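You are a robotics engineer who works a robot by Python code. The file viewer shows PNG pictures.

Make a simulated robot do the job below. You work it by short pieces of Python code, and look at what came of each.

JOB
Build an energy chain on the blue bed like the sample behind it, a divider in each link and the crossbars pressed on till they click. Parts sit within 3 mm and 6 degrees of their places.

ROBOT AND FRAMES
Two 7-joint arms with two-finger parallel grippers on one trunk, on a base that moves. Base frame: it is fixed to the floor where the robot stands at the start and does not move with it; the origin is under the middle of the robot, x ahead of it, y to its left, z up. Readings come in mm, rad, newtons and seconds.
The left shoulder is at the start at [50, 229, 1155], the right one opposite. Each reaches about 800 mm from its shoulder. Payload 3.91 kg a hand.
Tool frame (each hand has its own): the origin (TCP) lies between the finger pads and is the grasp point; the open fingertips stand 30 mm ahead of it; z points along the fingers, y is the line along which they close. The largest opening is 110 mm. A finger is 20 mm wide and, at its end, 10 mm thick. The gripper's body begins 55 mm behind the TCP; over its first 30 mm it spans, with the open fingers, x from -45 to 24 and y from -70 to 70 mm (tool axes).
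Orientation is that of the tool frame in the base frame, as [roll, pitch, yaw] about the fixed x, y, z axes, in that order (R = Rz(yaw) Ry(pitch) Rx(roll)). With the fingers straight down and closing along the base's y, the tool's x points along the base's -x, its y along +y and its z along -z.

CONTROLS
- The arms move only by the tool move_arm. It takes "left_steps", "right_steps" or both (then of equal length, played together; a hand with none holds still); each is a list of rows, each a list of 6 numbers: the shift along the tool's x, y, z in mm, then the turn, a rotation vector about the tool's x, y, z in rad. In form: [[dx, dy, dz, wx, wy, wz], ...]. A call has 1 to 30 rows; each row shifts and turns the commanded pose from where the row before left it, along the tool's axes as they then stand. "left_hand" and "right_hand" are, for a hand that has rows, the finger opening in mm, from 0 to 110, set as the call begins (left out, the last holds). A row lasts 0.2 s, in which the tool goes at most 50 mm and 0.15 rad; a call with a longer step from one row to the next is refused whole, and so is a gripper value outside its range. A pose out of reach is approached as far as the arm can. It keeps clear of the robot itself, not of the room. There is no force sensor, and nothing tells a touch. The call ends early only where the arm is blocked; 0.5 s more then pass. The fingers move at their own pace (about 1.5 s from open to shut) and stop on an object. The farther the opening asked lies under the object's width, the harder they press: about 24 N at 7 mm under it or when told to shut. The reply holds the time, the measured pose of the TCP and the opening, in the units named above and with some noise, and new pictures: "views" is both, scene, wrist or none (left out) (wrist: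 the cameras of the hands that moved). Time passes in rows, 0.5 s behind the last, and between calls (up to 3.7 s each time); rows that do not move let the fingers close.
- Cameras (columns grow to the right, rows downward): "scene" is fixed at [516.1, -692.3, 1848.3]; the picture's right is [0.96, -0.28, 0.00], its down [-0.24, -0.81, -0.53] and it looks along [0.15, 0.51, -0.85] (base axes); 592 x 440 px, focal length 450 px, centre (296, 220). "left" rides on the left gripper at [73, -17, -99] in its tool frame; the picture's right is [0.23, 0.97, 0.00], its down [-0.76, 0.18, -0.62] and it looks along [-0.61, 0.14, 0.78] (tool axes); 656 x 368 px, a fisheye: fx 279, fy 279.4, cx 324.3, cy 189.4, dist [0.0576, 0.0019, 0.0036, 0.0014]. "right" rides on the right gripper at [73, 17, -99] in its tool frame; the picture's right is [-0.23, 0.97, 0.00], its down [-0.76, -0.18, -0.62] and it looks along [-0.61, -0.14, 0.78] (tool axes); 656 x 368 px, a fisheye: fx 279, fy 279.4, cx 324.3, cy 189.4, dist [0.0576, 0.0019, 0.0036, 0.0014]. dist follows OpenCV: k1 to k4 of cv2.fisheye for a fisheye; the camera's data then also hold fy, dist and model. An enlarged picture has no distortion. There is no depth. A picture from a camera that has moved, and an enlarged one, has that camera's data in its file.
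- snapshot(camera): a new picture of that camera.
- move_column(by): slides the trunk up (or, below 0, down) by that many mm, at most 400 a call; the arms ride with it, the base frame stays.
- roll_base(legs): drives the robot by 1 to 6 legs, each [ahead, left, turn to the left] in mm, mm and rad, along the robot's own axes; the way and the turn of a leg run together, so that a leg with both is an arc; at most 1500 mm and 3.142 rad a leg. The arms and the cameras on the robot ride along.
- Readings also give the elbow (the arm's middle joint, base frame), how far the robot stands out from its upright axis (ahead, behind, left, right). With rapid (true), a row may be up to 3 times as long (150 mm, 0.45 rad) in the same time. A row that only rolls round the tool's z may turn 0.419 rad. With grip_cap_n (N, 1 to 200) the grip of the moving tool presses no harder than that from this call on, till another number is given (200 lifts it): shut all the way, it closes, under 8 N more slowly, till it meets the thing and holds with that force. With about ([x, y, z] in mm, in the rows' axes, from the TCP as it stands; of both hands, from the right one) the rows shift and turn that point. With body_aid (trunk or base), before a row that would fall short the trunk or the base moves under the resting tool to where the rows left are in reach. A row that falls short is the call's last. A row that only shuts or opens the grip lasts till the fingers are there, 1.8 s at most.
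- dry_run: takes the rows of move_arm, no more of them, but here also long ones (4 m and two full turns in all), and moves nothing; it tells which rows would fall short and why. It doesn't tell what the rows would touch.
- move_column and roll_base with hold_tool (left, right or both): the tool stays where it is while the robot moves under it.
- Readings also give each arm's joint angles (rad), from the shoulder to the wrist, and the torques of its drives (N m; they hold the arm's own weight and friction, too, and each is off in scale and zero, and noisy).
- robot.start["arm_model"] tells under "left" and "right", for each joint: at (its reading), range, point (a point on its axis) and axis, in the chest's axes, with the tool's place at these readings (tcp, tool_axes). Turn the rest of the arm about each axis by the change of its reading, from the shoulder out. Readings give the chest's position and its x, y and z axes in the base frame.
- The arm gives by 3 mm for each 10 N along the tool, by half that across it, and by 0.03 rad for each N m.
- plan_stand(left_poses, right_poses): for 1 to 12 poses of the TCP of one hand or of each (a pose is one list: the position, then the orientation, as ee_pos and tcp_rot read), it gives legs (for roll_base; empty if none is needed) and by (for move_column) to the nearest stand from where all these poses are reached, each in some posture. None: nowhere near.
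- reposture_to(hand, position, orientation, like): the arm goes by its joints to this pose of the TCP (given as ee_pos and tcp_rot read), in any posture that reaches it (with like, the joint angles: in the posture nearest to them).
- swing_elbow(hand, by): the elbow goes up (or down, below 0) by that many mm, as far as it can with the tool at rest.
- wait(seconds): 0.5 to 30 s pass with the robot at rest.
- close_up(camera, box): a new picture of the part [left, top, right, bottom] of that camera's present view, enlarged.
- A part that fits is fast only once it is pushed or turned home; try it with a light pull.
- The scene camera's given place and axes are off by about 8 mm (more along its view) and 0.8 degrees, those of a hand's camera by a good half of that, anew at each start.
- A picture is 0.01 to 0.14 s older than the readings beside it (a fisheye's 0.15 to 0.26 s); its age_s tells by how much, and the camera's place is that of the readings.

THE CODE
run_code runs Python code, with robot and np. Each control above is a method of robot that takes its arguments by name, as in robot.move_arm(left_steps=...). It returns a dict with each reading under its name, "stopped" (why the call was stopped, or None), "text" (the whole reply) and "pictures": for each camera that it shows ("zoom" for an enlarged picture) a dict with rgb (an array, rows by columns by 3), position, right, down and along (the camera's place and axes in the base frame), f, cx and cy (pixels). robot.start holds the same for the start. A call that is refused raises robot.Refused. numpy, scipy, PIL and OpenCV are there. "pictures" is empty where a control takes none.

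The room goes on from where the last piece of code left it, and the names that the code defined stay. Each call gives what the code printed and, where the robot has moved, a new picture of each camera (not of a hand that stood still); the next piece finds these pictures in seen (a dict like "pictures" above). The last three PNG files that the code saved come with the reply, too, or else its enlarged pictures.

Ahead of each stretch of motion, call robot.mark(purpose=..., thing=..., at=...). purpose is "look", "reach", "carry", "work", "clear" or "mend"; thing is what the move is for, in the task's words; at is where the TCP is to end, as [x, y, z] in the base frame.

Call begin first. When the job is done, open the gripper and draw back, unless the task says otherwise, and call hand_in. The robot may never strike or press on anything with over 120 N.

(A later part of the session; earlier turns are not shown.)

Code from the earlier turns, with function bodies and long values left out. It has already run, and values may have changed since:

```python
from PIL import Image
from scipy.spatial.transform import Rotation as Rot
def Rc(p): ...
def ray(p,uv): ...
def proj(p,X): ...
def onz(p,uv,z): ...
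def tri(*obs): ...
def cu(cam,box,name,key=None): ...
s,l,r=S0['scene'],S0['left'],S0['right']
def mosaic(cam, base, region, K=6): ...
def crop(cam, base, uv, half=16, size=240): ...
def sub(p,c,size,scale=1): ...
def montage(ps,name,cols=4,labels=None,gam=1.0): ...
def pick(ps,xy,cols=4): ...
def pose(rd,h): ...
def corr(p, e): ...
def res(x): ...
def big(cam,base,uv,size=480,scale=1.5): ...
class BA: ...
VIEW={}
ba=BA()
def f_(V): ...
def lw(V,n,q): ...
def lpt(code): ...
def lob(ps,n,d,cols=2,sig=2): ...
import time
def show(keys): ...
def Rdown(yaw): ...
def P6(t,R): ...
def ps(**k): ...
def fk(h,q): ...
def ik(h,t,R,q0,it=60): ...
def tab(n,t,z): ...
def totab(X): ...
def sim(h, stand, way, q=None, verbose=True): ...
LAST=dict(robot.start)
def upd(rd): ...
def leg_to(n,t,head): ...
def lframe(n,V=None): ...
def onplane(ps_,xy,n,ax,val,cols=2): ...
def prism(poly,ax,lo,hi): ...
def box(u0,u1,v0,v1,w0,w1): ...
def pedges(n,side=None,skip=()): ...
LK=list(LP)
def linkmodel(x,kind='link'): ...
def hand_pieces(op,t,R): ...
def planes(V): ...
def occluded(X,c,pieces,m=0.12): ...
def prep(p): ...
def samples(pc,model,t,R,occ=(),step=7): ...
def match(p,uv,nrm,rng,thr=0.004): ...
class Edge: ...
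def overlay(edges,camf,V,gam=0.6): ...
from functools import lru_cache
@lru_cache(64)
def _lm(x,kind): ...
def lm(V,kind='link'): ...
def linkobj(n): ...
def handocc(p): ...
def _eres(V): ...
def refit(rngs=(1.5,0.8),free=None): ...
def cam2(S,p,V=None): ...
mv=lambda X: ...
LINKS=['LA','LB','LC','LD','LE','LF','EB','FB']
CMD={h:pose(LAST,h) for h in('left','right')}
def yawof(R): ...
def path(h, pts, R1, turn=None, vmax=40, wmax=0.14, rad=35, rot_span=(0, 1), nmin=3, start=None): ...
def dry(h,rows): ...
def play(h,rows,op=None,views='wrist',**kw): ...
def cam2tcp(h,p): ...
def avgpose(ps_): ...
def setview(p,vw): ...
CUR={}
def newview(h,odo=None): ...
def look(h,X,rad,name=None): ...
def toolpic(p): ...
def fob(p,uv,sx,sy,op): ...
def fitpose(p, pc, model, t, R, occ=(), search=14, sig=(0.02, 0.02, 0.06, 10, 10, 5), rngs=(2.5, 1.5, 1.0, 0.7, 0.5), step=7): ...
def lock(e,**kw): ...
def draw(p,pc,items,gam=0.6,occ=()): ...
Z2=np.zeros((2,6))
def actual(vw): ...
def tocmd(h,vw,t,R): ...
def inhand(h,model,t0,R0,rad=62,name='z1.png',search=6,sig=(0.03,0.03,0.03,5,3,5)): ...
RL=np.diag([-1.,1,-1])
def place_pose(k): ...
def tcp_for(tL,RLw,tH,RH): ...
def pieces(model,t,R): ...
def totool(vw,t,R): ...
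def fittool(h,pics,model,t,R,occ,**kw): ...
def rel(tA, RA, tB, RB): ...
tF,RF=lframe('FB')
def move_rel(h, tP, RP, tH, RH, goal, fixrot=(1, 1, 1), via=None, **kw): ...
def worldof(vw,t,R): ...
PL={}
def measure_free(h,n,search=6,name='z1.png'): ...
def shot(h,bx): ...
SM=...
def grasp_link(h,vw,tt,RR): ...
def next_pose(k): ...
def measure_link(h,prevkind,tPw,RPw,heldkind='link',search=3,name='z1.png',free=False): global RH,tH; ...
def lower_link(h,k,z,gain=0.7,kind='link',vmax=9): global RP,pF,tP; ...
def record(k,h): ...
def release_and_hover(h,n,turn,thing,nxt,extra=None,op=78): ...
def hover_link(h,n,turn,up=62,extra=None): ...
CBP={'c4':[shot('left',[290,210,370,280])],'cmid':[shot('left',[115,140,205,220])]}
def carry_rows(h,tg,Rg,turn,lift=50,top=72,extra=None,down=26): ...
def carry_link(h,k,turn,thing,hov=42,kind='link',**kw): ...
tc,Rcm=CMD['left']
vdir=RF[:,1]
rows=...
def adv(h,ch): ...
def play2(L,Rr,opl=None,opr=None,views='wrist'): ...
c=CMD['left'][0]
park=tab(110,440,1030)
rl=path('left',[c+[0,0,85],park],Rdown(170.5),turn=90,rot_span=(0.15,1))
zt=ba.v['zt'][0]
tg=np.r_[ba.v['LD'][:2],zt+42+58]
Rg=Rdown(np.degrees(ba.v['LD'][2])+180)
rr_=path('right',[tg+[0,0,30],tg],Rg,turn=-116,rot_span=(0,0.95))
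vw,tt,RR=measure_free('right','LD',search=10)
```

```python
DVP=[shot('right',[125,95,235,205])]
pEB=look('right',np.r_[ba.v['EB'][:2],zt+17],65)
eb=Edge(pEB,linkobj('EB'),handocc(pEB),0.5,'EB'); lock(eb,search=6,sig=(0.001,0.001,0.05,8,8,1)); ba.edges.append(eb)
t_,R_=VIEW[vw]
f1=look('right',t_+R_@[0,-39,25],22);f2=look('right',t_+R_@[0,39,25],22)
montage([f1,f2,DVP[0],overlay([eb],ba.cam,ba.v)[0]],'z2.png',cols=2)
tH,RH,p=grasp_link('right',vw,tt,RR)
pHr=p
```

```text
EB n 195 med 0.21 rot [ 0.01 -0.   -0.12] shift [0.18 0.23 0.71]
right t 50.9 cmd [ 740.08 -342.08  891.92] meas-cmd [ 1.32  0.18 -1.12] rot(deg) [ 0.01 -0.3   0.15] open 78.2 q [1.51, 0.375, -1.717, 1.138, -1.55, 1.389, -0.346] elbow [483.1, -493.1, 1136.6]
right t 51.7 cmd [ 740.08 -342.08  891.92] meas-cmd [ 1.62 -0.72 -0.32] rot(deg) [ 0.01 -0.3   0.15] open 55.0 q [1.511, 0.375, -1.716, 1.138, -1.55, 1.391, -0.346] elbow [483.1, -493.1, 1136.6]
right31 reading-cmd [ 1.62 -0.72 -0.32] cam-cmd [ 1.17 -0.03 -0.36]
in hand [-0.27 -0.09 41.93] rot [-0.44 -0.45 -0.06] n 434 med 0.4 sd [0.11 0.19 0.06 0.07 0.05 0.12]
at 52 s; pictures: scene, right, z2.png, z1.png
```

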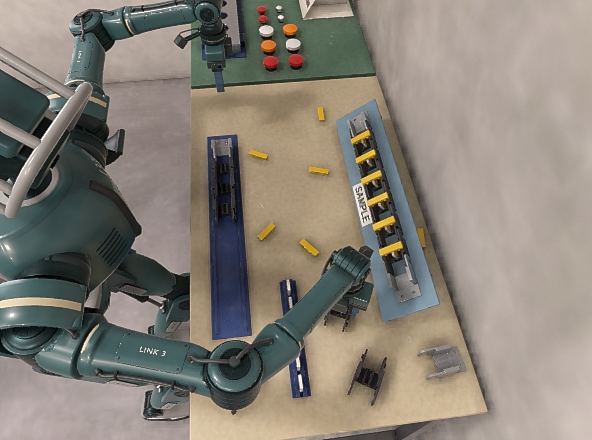

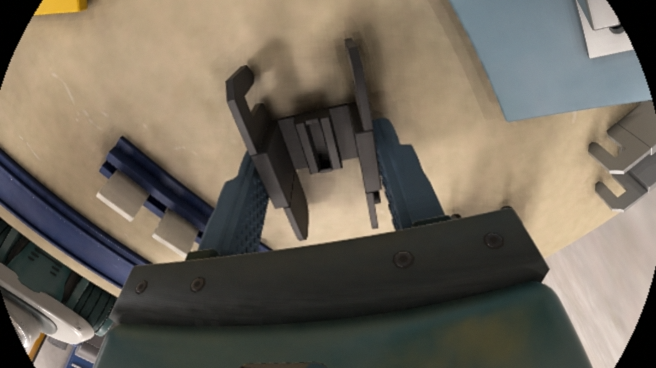

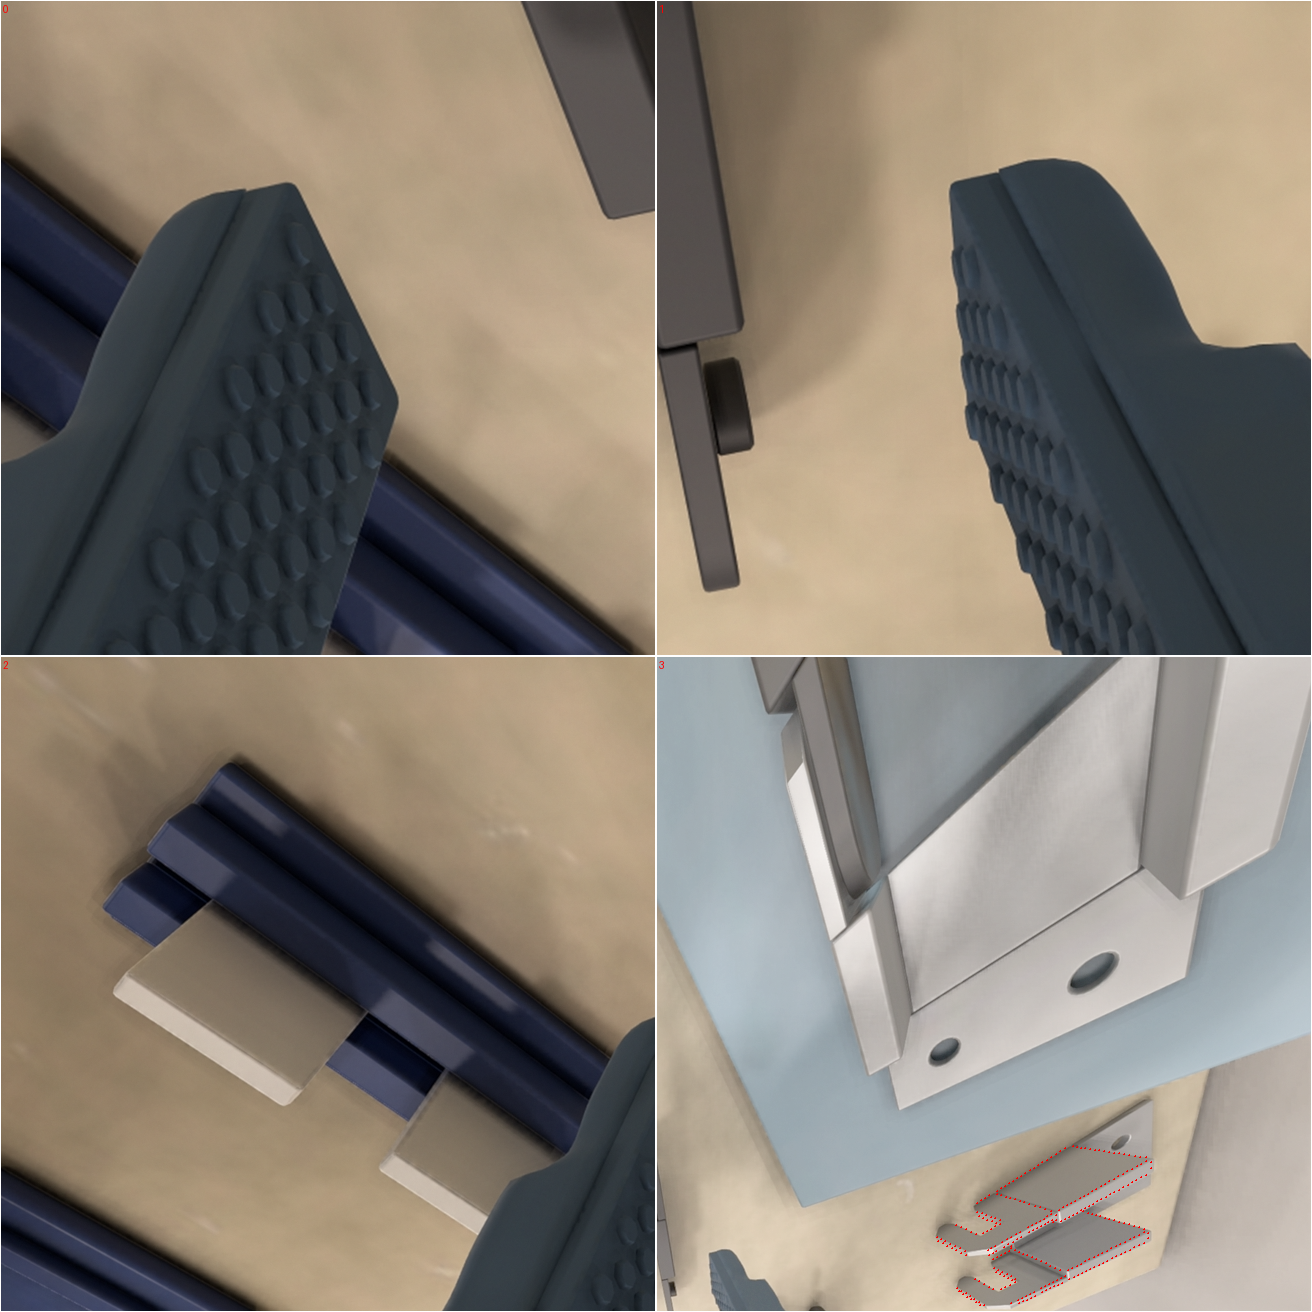

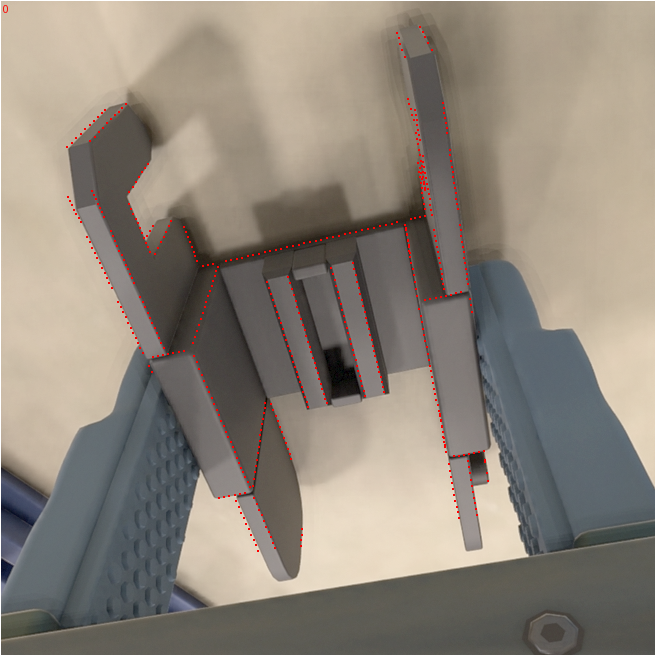

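```python
fob(f1,(294,181),1,-1,78.2); fob(f1,(400,401),-1,-1,78.2); fob(f2,(949-656,183),1,1,78.2)
FBold=ba.v['FB'].copy(); zbold=ba.v['zb'][0]
t0=time.time(); print(ba.solve(),time.time()-t0); show(['Escene','Eleft','Eright','zt','zb','fing']+LINKS)
print(dict(zip(LK,ba.v['LP'].round(2).tolist())))
tF2,RF2=lframe('FB')
for k in PL: PL[k]=(tF2+RF2@RF.T@(PL[k][0]-tF),RF2@RF.T@PL[k][1])
tF,RF=tF2,RF2
CMD['right']=(CMD['right'][0]+[1.0,-0.2,0],CMD['right'][1])
vw=newview('right')
tH,RH,p=inhand('right',lm(ba.v),tH,RL,sig=(0.0005,0.002,0.001,5,1,5),search=0,name=None)
tP,RP,pF=carry_link('right',4,26,'fourth link',hov=41)
```

```text
596.0528723991529 30.461057901382446
Escene [ 0.7   0.87 -0.22 -1.73 -6.77  1.43] [0.05 0.07 0.09 1.58 1.46 2.  ]
Eleft [-0.28  0.32  0.51  0.75 -5.62 -2.46] [0.08 0.08 0.07 0.24 0.65 1.03]
Eright [-0.5   0.04  0.3   2.18 -0.76 -0.34] [0.11 0.09 0.08 0.26 0.67 1.05]
zt [850.14] [1.27]
zb [855.96] [1.26]
fing [ 9.71 55.58 29.91] [0.1  0.24 0.96]
LA [668.74  24.16  71.26] [0.43 0.46 0.09]
LB [795.46 214.93  14.51] [0.58 0.61 0.1 ]
LC [786.32 -64.35 -73.2 ] [0.47 0.5  0.09]
LD [ 742.01 -342.08 -126.04] [0.63 0.74 0.09]
LE [ 479.32 -444.51   35.32] [0.83 0.9  0.1 ]
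LF [ 747.16 -504.69   49.72] [0.81 0.97 0.11]
EB [ 919.41 -521.41   -4.04] [0.91 1.06 0.13]
FB [578.2  211.02 -99.6 ] [0.56 0.6  0.1 ]
{'a': 16.93, 'Wo': 27.89, 'Wi': 19.6, 'H': 34.75, 'p': 34.98, 'tp': 3.79, 'to': 3.85, 'L': 50.78, 'sw': 5.55, 'hs': 22.97, 'Wp': 27.32, 'rp': 5.15, 'sv': 4.33, 'so': 8.57, 'sh': 11.06, 'w0': -0.41, 'w1': -0.11}
right32 reading-cmd [ 0.62 -0.52 -0.32] cam-cmd [ 0.17  0.17 -0.36]
in hand [-0.04 -0.05 41.28] rot [-0.31 -0.43  0.03] n 449 med 0.36 sd [0.1  0.18 0.04 0.07 0.04 0.12]
13 every row is in reach
right t 54.8 cmd [530.56 -64.66 938.24] meas-cmd [-1.66  0.06 -0.14] rot(deg) [-0.18 -0.19 -0.15] open 55.0 q [1.623, -0.059, -1.695, 1.721, -1.536, 1.433, 0.204] elbow [519.2, -363.6, 1164.3]
right33 reading-cmd [-1.66  0.06 -0.14] cam-cmd [-1.22  0.75 -0.28]
in hand [ 0.01 -0.05 41.32] rot [-0.   -0.   -0.02] n 465 med 0.32 sd [0.01 0.03 0.04 0.05 0.02 0.1 ]
prev shift [ 0.17 -1.21  0.46] [-0.   -0.   -0.21] 476 0.24
HELD in prev frame (array([70.  ,  0.09, 41.19]), array([ 0.16, -0.05,  0.12])) slot at [35.    0.02 41.16]
at 55 s; pictures: scene, right, z1.png
```

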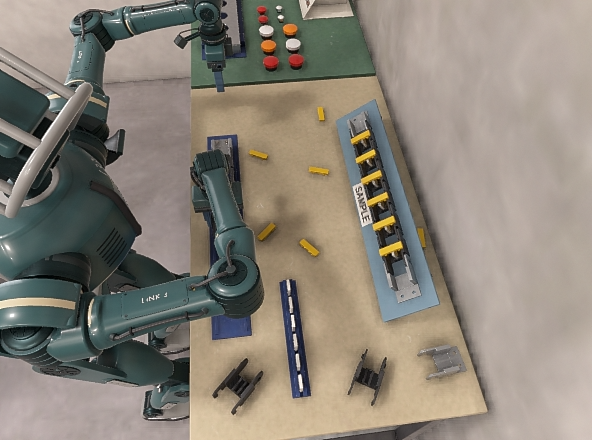

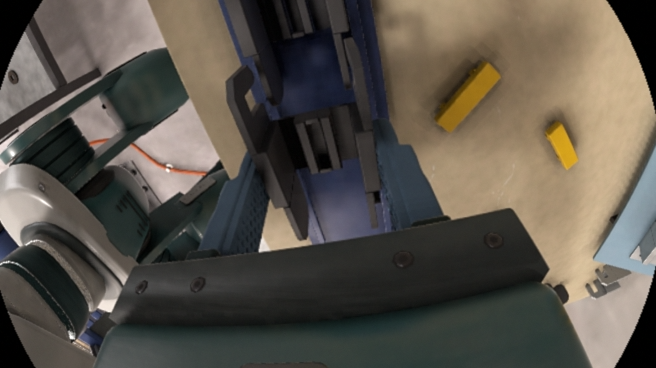

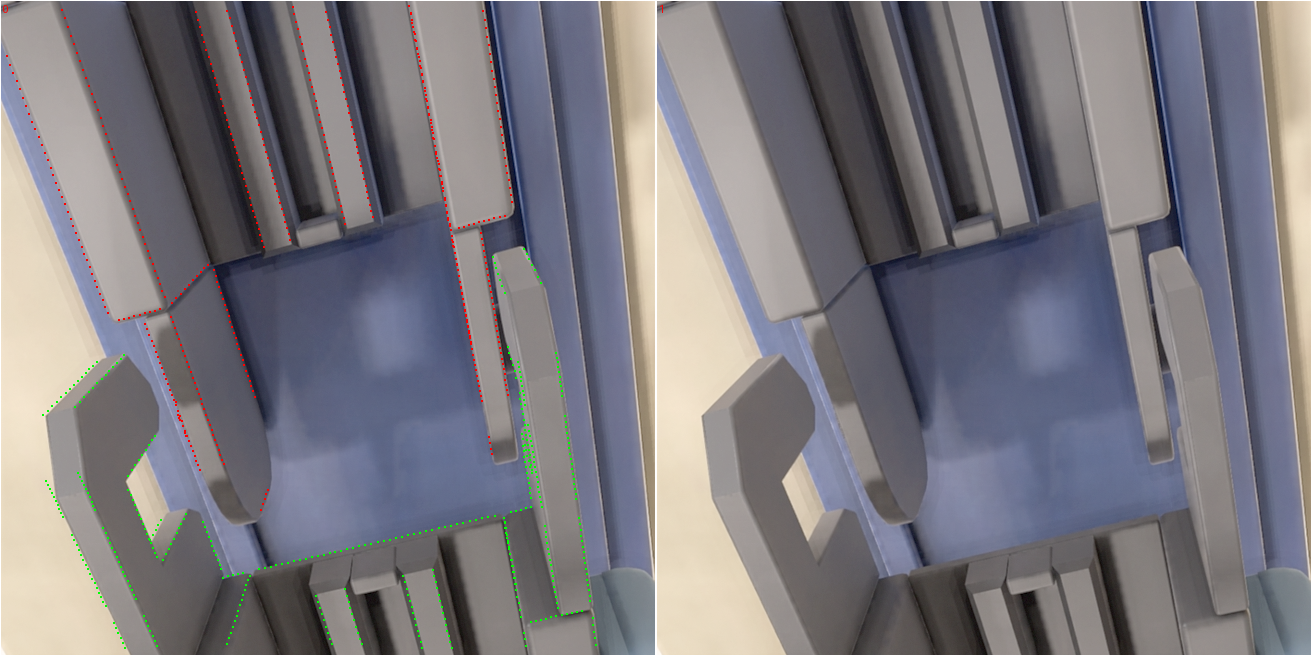

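```python
CBP['c5']=[shot('right',[420,48,520,148])]; CBP['c7']=[shot('right',[525,108,600,183])]
d,a=lower_link('right',4,32,gain=0)
if d[2]<33.6 and abs(a[1])<1.2 and abs(d[1])<1.0:
    d,a=lower_link('right',4,-0.8,gain=0.5)
```

```text
right t 55.9 cmd [530.53 -64.64 929.05] meas-cmd [ 0.27 -0.86 -0.75] rot(deg) [-0.18 -0.19 -0.27] open 55.0 q [1.607, -0.061, -1.712, 1.716, -1.552, 1.419, 0.202] elbow [521.8, -363.3, 1162.1]
[9.8, 0.0, 6.34, 0.15, -0.13, -0.02, 0.08]
right34 reading-cmd [ 0.27 -0.86 -0.75] cam-cmd [-0.88 -0.9  -0.69]
in hand [-0.01 -0.04 41.35] rot [-0.   -0.02 -0.02] n 461 med 0.31 sd [0.01 0.15 0.04 0.06 0.03 0.11]
prev shift [-0.63 -0.17 -0.16] [-0.    0.   -0.37] 434 0.33
HELD in prev frame (array([70.31,  0.56, 30.86]), array([ 0.15, -0.11,  0.17])) slot at [35.31  0.46 30.79]
right t 57.4 cmd [530.26 -64.39 897.39] meas-cmd [-0.26  1.99  0.21] rot(deg) [-0.3  -0.23 -0.15] open 55.0 q [1.559, -0.073, -1.768, 1.695, -1.607, 1.374, 0.204] elbow [519.1, -358.1, 1145.8]
[9.61, -0.42, 5.92, 0.4, -0.13, -0.3, 0.07]
right35 reading-cmd [-0.26  1.99  0.21] cam-cmd [-0.42  0.39  0.4 ]
in hand [ 0.24  0.02 40.94] rot [0.   0.21 0.15] n 448 med 0.47 sd [0.01 0.17 0.05 0.08 0.03 0.12]
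prev shift [ 0.46 -0.88 -0.44] [-0.   -0.   -0.41] 475 0.42
HELD in prev frame (array([69.01,  0.79,  0.34]), array([ 0.29, -0.04,  0.12])) slot at [34.01  0.72  0.32]
at 57 s; pictures: scene, right, z1.png
```

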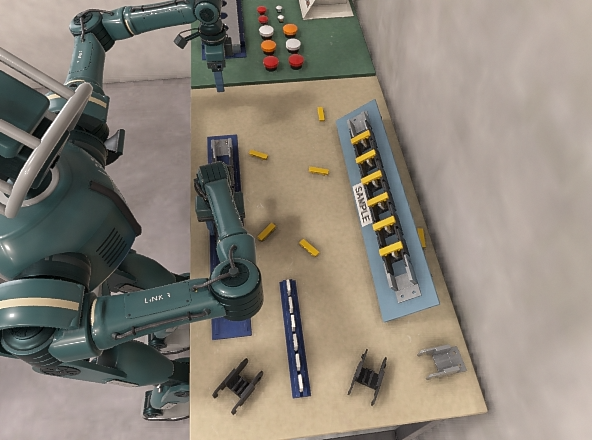

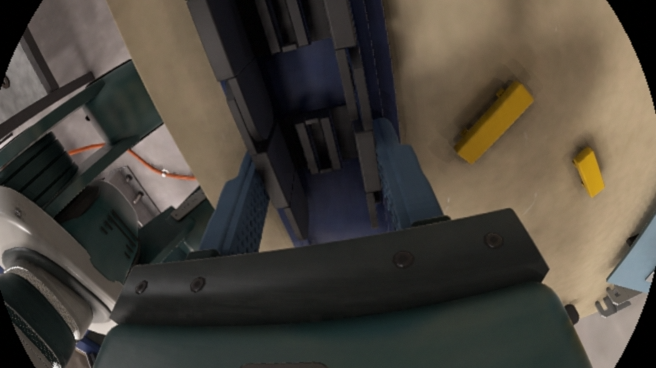

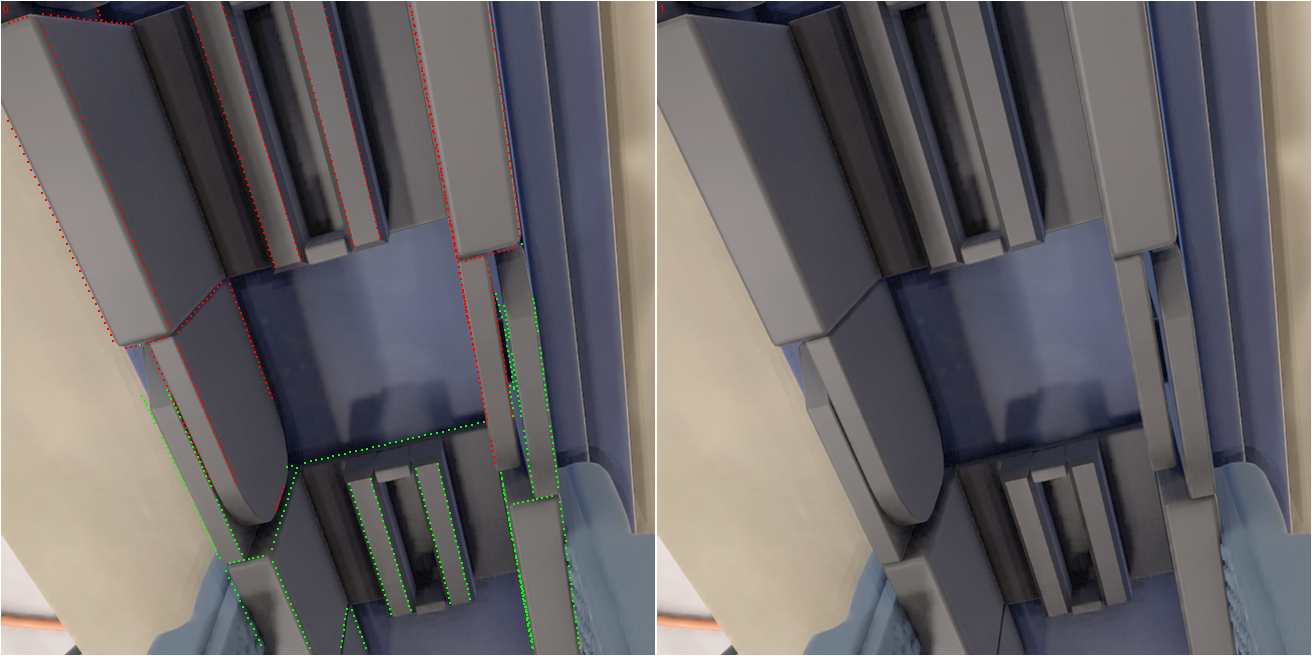

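```python
record(4,'right')
scn=dict(s,cam='scene',view='scene0')
SS=[cu('scene',b,None) for b in([325,100,423,173],[335,160,433,233],[352,228,450,301])]
for p in SS: p['view']='scene0'
im=np.vstack([p['rgb'] for p in SS]); Image.fromarray((255*(im/255.)**0.7).astype(np.uint8)).save('z1.png')
```

```text
link 4 chained (array([278.5 ,  -0.96,   0.  ]), array([ 0.  ,  0.  , -0.31])) by the readings [278.04  -1.84   0.79]
at 57 s; pictures: z1.png
```

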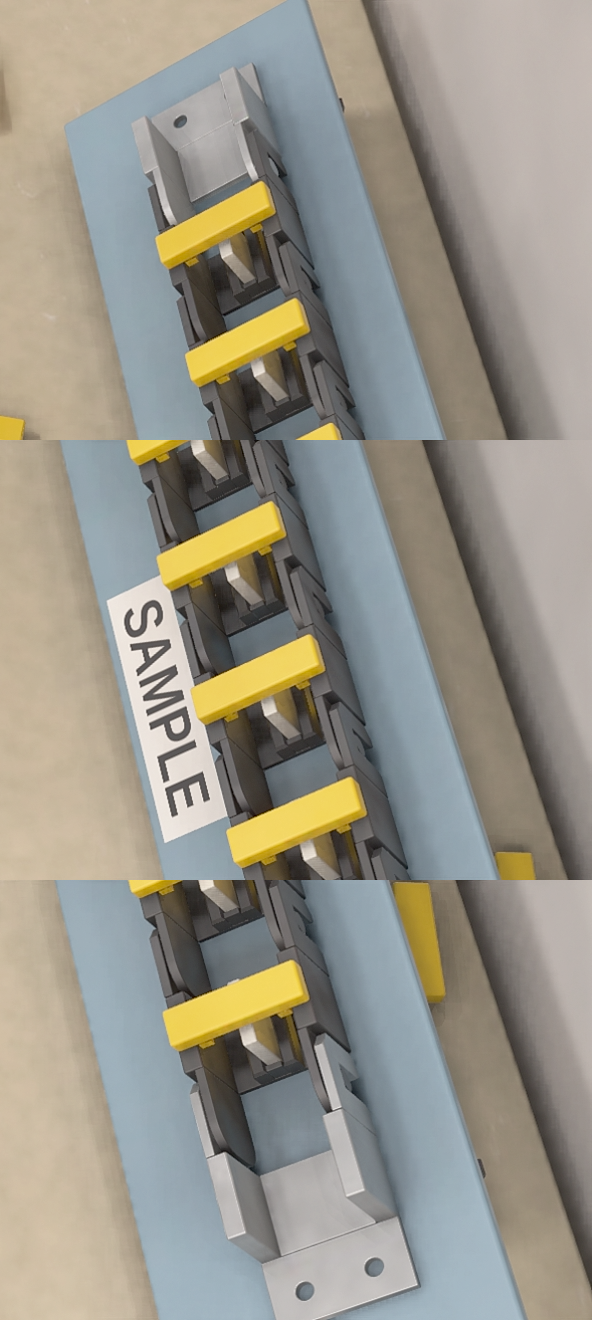

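```python
print(SM[0]['rgb'].shape,SM[1]['rgb'].shape)
cs=[tri((ba.cam(SS[1]),(a[0],a[1]-440)),(ba.cam(SM[0]),b)) for a,b in(((157,555),(222,217)),((166,583),(140,262)),((274,501),(434,420)),((284,528),(345,455)))]
for c_ in cs: print(c_)
cs=np.array([c_[0] for c_ in cs]); vv=(cs[2]+cs[3]-cs[0]-cs[1])/2; print(np.linalg.norm(vv),np.degrees(np.arcsin(vv[2]/np.linalg.norm(vv))))
tilt=np.arcsin(vv[2]/np.linalg.norm(vv))
# crossbar: origin at the middle of its underside; u across, v along
ba.add('CP',[8,28,6,17.5,1.7,8,5],1.5)
def _cbm(x):
    b,Lh,th,hv,ht,hb,hd=x
    return [(box(-b,b,-Lh,Lh,0,th),pedges(4))]+[(box(-hb,hb,s_*hv-ht,s_*hv+ht,-hd,0),pedges(4,skip=(2,))) for s_ in(1,-1)]
_cbm=lru_cache(64)(_cbm)
cbm=lambda V:_cbm(tuple(V['CP']))
ba.add('DP',[14,2.5,30],1.5)
dvm=lambda V:[(box(-V['DP'][0],V['DP'][0],-V['DP'][1],V['DP'][1],-V['DP'][2],0),pedges(4,skip=(0,)))]  # origin: middle of the top
Rs=Rot.from_euler('xyz',[tilt,0,ba.v['FB'][2]]).as_matrix(); o_=cs.mean(0)-Rs@[210,0,41]
ba.add('SP',np.r_[o_,tilt,ba.v['FB'][2],70,35,33.5])
def sframe(V,k,w=0):
    x=V['SP']; R=Rot.from_euler('xyz',[x[3],0,x[4]]).as_matrix(); return x[:3]+R@[k*x[5],0,w],R
def sitems(V):
    it=[(lm(V,'FB' if k==0 else 'EB' if k==7 else 'link'),)+sframe(V,k) for k in range(8)]
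    it+=[(cbm(V),)+sframe(V,k,V['SP'][6]) for k in range(1,7)]
    it+=[(dvm(V),)+sframe(V,k,V['SP'][7]) for k in range(1,7)]
    return it
def drawall(p,items,occ=()):
    pc=ba.cam(p); Hh,Ww=p['rgb'].shape[:2]
    vis=[it for it in items if (np.abs(proj(pc,it[1])[0]-[Ww/2,Hh/2])<[Ww*0.9,Hh*0.9]).all() and (it[1]-pc['position'])@pc['along']>20]
    q=draw(p,pc,vis,occ=occ); im=np.zeros((656,656,3),np.uint8); im[:Hh,:Ww]=q['rgb']; return dict(q,rgb=im)
montage([drawall(p,sitems(ba.v)) for p in(SS[0],SS[2],SM[0],SM[1])],'z1.png',cols=2)
```

```text
(656, 656, 3) (656, 656, 3)
(array([928.72,   5.72, 894.47]), array([24.9, 24.9]))
(array([928.75, -10.7 , 891.8 ]), array([23.81, 23.81]))
(array([968.84,  -6.2 , 937.18]), array([26.76, 26.76]))
(array([969.2 , -21.25, 935.72]), array([26.55, 26.55]))
60.21531769400906 46.00303274874528
at 57 s; pictures: z1.png
```

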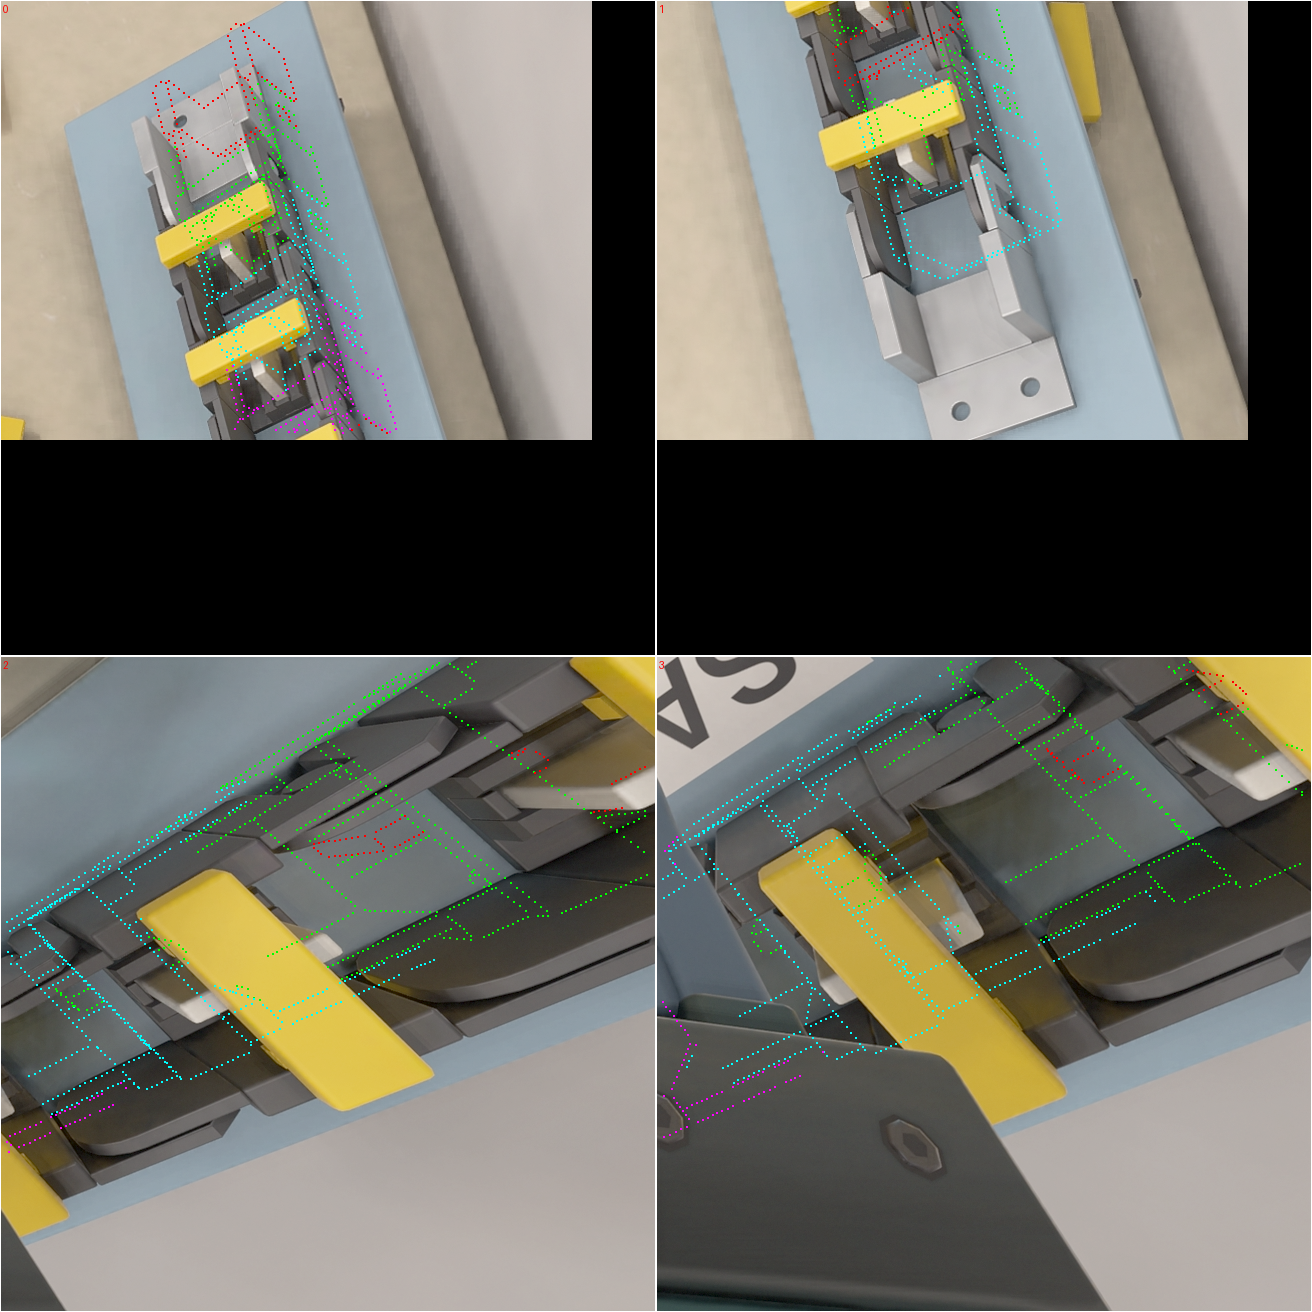

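```python
cs=[tri((ba.cam(SS[1]),(a[0],a[1]-440)),(ba.cam(SM[0]),b)) for a,b in(((191,688),(222,217)),((200,717),(140,262)),((314,634),(434,420)),((324,662),(345,455)))]
for c_ in cs: print(c_)
cs=np.array([c_[0] for c_ in cs]); vv=(cs[2]+cs[3]-cs[0]-cs[1])/2; tilt=np.arcsin(vv[2]/np.linalg.norm(vv)); print(np.linalg.norm(vv),np.degrees(tilt))
Rs=Rot.from_euler('xyz',[tilt,0,ba.v['FB'][2]]).as_matrix(); o_=cs.mean(0)-Rs@[280,0,41]
ba.add('SP',np.r_[o_,tilt,ba.v['FB'][2],70,35,33.5])
SE=[]
for p in SS+SM[:2]:
    pc=ba.cam(p); Hh,Ww=p['rgb'].shape[:2]; its=sitems(ba.v)
    for i,it in enumerate(its):
        if (np.abs(proj(pc,it[1])[0]-[Ww/2,Hh/2])<[Ww*0.55,Hh*0.55]).all() and (it[1]-pc['position'])@pc['along']>20:
            def obj(V,i=i):
                if i<8: return (lm(V,'FB' if i==0 else 'EB' if i==7 else 'link'),)+sframe(V,i)
                if i<14: return (cbm(V),)+sframe(V,i-7,V['SP'][6])
                return (dvm(V),)+sframe(V,i-13,V['SP'][7])
            def occ(V,i=i,p=p):
                its=sitems(V); o=[Vx for j,it in enumerate(its) if j!=i and np.linalg.norm(it[1]-its[i][1])<100 for Vx in pieces(*it)]
                return o+(handocc(p)(V) if p['cam']!='scene' else [])
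            SE.append(Edge(p,obj,occ,0.5,'S%d'%i))
print(len(SE))
def subfit(edges,free,rngs):
    old=(ba.edges,ba.obs,ba.extra); ba.edges=edges; ba.obs=[]; ba.extra=[_eres]
    try: refit(rngs,free)
    finally: ba.edges,ba.obs,ba.extra=old
subfit(SE,['SP','CP','DP'],(2.5,1.5,1.0,0.7))
x=ba.v['SP']; print('SP',x[:3],np.degrees(x[3:5]),x[5:],'CP',ba.v['CP'],'DP',ba.v['DP'])
montage([drawall(p,sitems(ba.v)) for p in(SS[0],SS[2],SM[0],SM[1])],'z1.png',cols=2)
```

```text
(array([945.91, -14.16, 859.94]), array([53.71, 53.71]))
(array([948.6 , -31.3 , 854.26]), array([51.67, 51.67]))
(array([981.28, -29.65, 913.9 ]), array([56.19, 56.19]))
(array([983.62, -45.12, 911.1 ]), array([55.5, 55.5]))
67.25091137685642 55.46815944744494
39
cost 146.78248159631366 n 1118 rms 0.5074265537174877
SP [1045.69  240.4   860.42] [ 55.67 -99.53] [70.04 37.04 34.81] CP [ 8.27 26.47  6.11 17.37  0.09  7.91  6.13] DP [14.21  2.73 29.59]
at 57 s; pictures: z1.png
```

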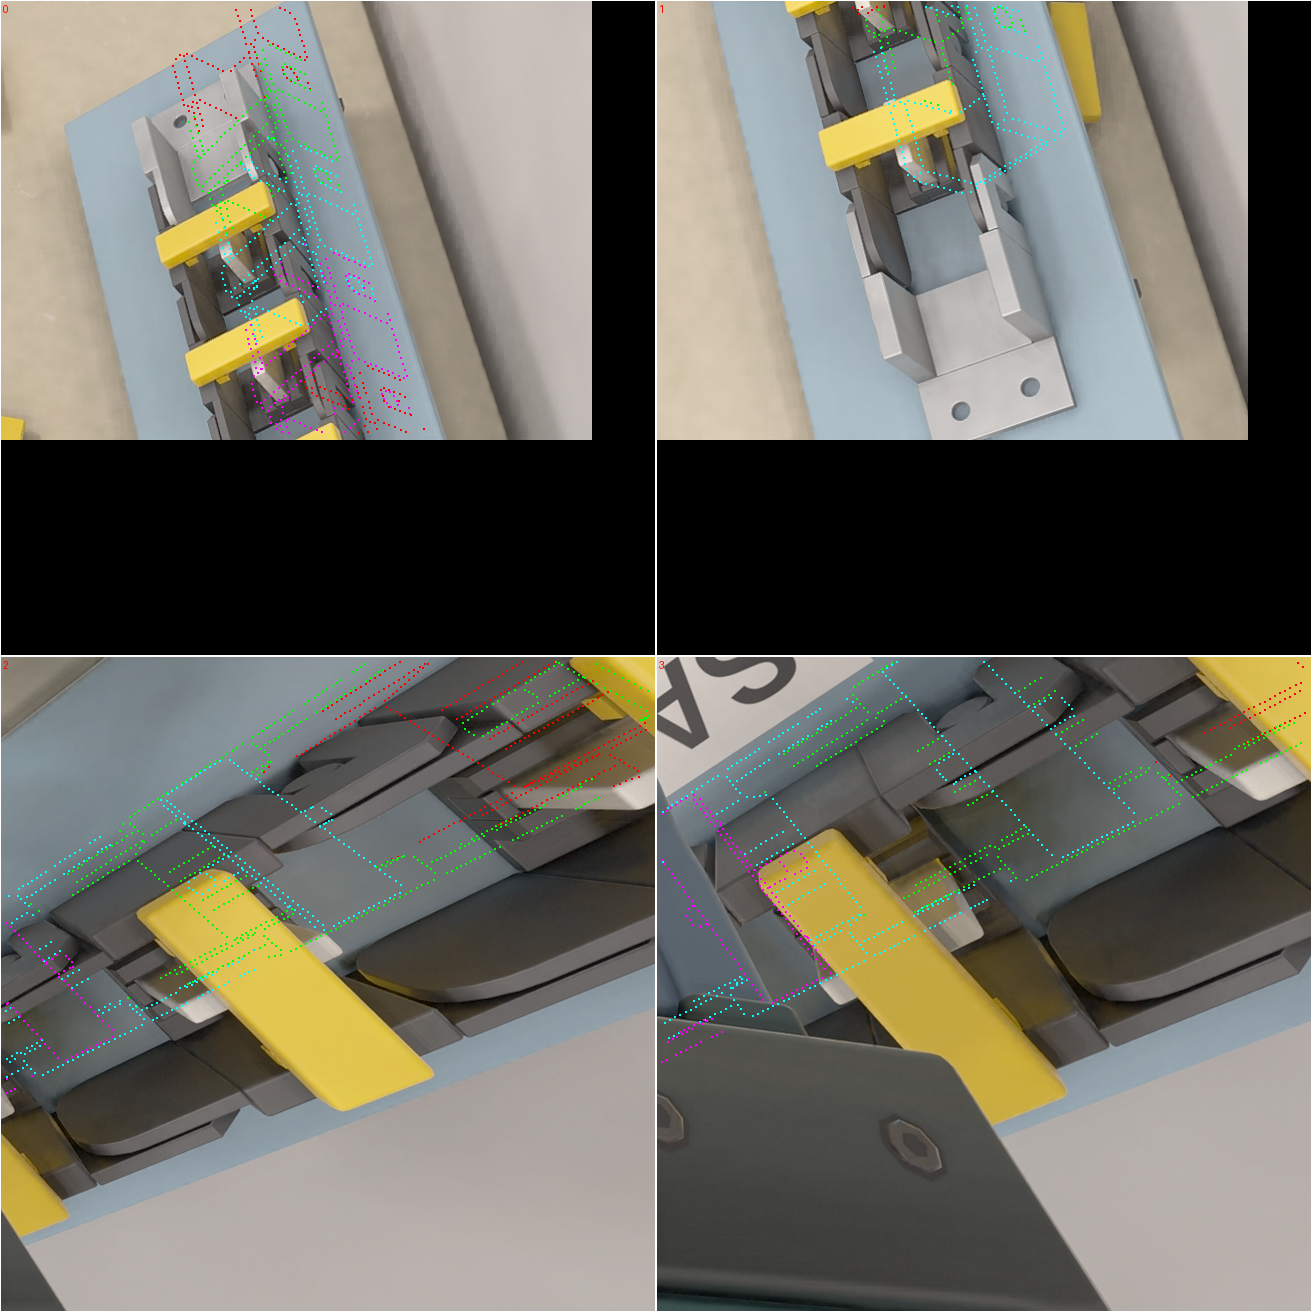

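```python
cs=[tri((ba.cam(SS[0]),a),(ba.cam(SM[0]),b)) for a,b in(((185,353),(222,217)),((193,380),(140,262)),((298,297),(434,420)),((307,322),(345,455)))]
for c_ in cs: print(c_)
cs=np.array([c_[0] for c_ in cs]); vv=(cs[2]+cs[3]-cs[0]-cs[1])/2; tilt=np.arcsin(vv[2]/np.linalg.norm(vv)); print(np.linalg.norm(vv),np.degrees(tilt))
Rs=Rot.from_euler('xyz',[tilt,0,ba.v['FB'][2]]).as_matrix(); o_=cs.mean(0)-Rs@[140,0,41]
ba.add('SP',np.r_[o_,tilt,ba.v['FB'][2],70,35,33.5]); ba.v['CP']=ba.pri['CP'][0].copy(); ba.v['DP']=ba.pri['DP'][0].copy()
SE=[]
for p in SS+SM[:2]:
    pc=ba.cam(p); Hh,Ww=p['rgb'].shape[:2]; its=sitems(ba.v)
    for i,it in enumerate(its):
        if (np.abs(proj(pc,it[1])[0]-[Ww/2,Hh/2])<[Ww*0.55,Hh*0.55]).all() and (it[1]-pc['position'])@pc['along']>20:
            def obj(V,i=i):
                if i<8: return (lm(V,'FB' if i==0 else 'EB' if i==7 else 'link'),)+sframe(V,i)
                if i<14: return (cbm(V),)+sframe(V,i-7,V['SP'][6])
                return (dvm(V),)+sframe(V,i-13,V['SP'][7])
            def occ(V,i=i,p=p):
                its=sitems(V); o=[Vx for j,it in enumerate(its) if j!=i and np.linalg.norm(it[1]-its[i][1])<100 for Vx in pieces(*it)]
                return o+(handocc(p)(V) if p['cam']!='scene' else [])
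            SE.append(Edge(p,obj,occ,0.5,'S%d'%i))
subfit(SE,['SP','Vleft19'],(2.5,1.5))
subfit(SE,['SP','CP','DP','Vleft19'],(1.5,1.0,0.7))
x=ba.v['SP']; print('SP',x[:3],np.degrees(x[3:5]),x[5:],'CP',ba.v['CP'],'DP',ba.v['DP'],ba.v['Vleft19'])
montage([drawall(p,sitems(ba.v)) for p in(SS[0],SS[2],SM[0],SM[1])],'z1.png',cols=2)
```

```text
(array([908.3 ,  20.38, 931.57]), array([0.65, 0.65]))
(array([906.35,   5.29, 930.84]), array([0.77, 0.77]))
(array([954.1 ,  13.13, 962.58]), array([0.33, 0.33]))
(array([952.56,  -1.05, 962.34]), array([0.3, 0.3]))
56.03143597378656 33.904366116589514
cost 454.5053457486614 n 3588 rms 0.5642947968455397
cost 253.57874062056976 n 3569 rms 0.3819065144607157
SP [976.75 142.83 912.84] [ 35.18 -99.6 ] [69.92 36.12 32.59] CP [ 7.9  27.87  6.05 16.66  2.3   8.24  4.26] DP [13.81  2.82 29.98] [ 0.   -0.    0.   -0.55 -1.09 -0.76]
at 57 s; pictures: z1.png
```

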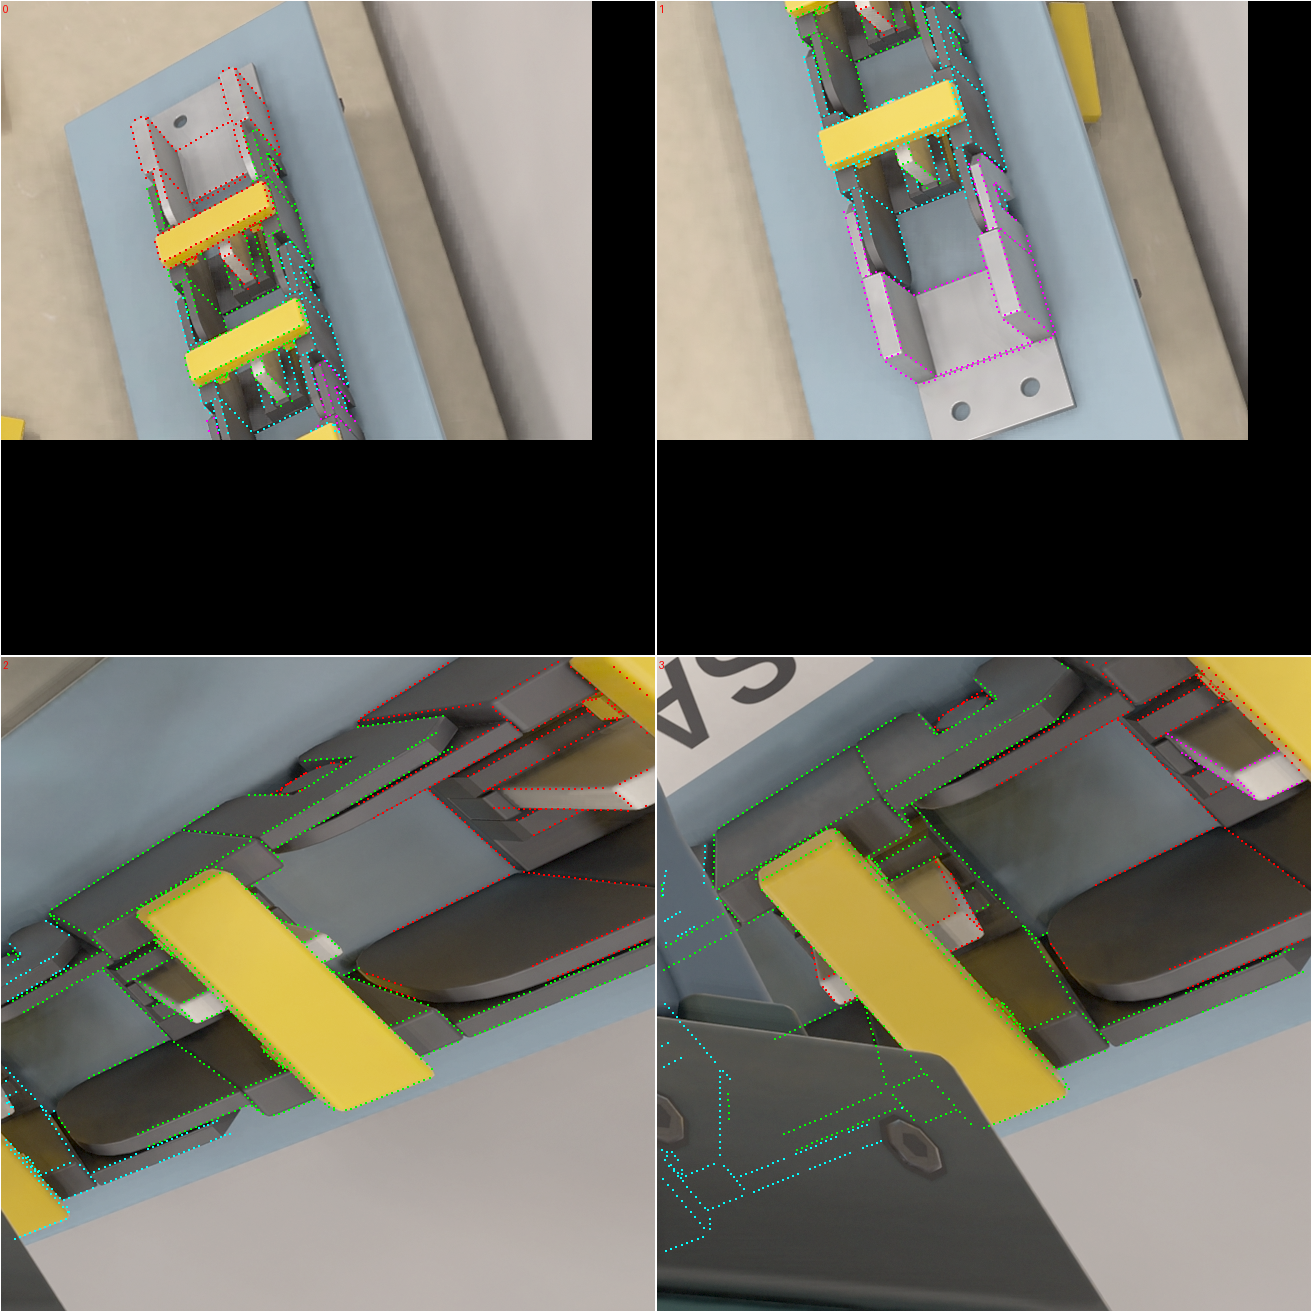

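```python
ba.add('BP',[30.3,35.2,5,44.5,48,545],1.0)
def bedm(V):
    ri,ro,rh,bw,u0,u1=V['BP']; out=[(box(-60,557,-bw,bw,-6,0),[(2,3),(6,7)])]
    for s_ in(1,-1): out.append((box(u0,u1,s_*ri,s_*ro,0,rh),[(2,3),(6,7)]))
    return out
def bedseg(V,uc,hl=70):
    ri,ro,rh,bw,u0,u1=V['BP']; a,b=max(u0,uc-hl),min(u1,uc+hl); out=[(box(max(-60,uc-hl),min(557,uc+hl),-bw,bw,-6,0),[(2,3),(6,7)])]
    for s_ in(1,-1): out.append((box(a,b,s_*ri,s_*ro,0,rh),[(2,3),(6,7)]))
    return out
BE=[]
for uc in(380,480):
    p=look('scene',tF+RF@[uc,0,0],70); BE.append(Edge(p,lambda V,uc=uc:(bedseg(V,uc),)+lframe('FB',V),None,0.5,'bed'))
Image.fromarray(np.vstack([e.p['rgb'] for e in BE])).save('z2.png')
vw=CUR['right']['view']
p=look('right',tF+RF@[240,25,0],45)
ta,Ra=actual(vw)
its=[(bedseg(ba.v,240),tF,RF),(lm(ba.v),)+worldof(vw,tP,RP),(lm(ba.v),)+worldof(vw,tH,RH)]
montage([drawall(p,its[:1],occ=pieces(*its[1])+pieces(*its[2])+handocc(p)(ba.v)) if False else draw(p,ba.cam(p),its,occ=handocc(p)(ba.v))],'z1.png',cols=1)
```

```text
at 57 s; pictures: z2.png, z1.png
```

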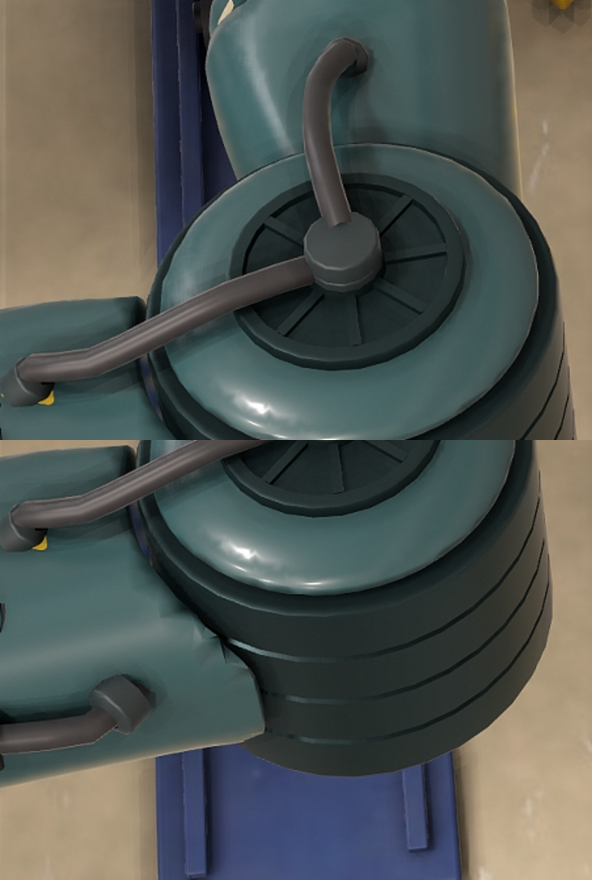

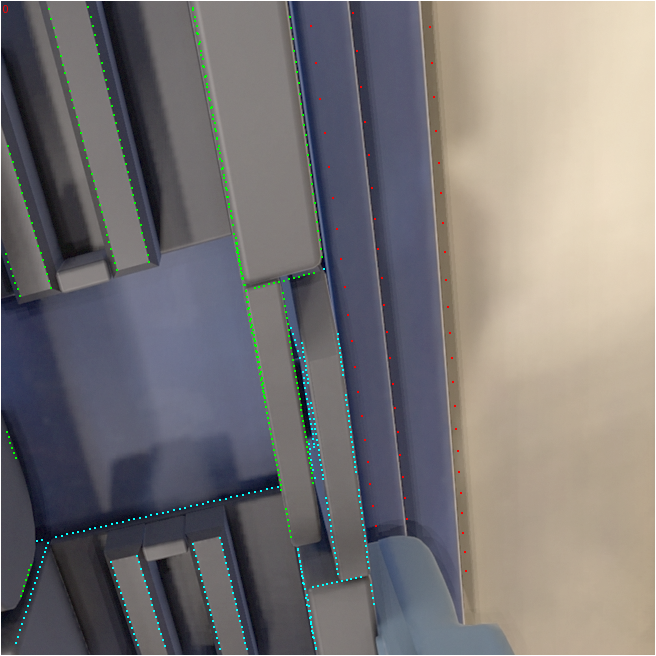

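```python
tc,Rcm=CMD['right']
rd=play('right',np.vstack([path('right',[tc+RF@[0.9,0.2,0.3]],Rcm,nmin=1),Z2[:1]]))
tP,RP,pF=measure_link('right','link',*PL[3],free=True,name=None); record(4,'right')
rows,tg=hover_link('right','LE',135); print(len(rows),dry('right',rows))
rows,tg=hover_link('right','LF',-211); print(len(rows),dry('right',rows))
```

```text
right t 57.9 cmd [530.31 -65.31 897.69] meas-cmd [1.19 0.31 0.31] rot(deg) [-0.3  -0.23 -0.27] open 55.0 q [1.559, -0.068, -1.768, 1.696, -1.606, 1.374, 0.201] elbow [518.7, -359.2, 1144.1]
right36 reading-cmd [1.19 0.31 0.31] cam-cmd [ 1.14 -0.36 -0.32]
in hand [ 0.18  0.03 40.9 ] rot [ 0.   -0.07  0.01] n 451 med 0.45 sd [0.01 0.16 0.04 0.07 0.03 0.12]
prev shift [-1.32  1.14 -1.78] [-0.   -0.    0.13] 440 0.35
HELD in prev frame (array([69.11,  0.44, -0.95]), array([ 0.18, -0.08, -0.01])) slot at [34.11  0.45 -1.  ]
link 4 chained (array([278.6 ,  -1.15,   0.  ]), array([ 0.  ,  0.  , -0.31])) by the readings [279.93  -0.01   0.82]
21 every row is in reach
31 every row is in reach
at 58 s; pictures: scene, 237_zoom.png, 238_zoom.png
```

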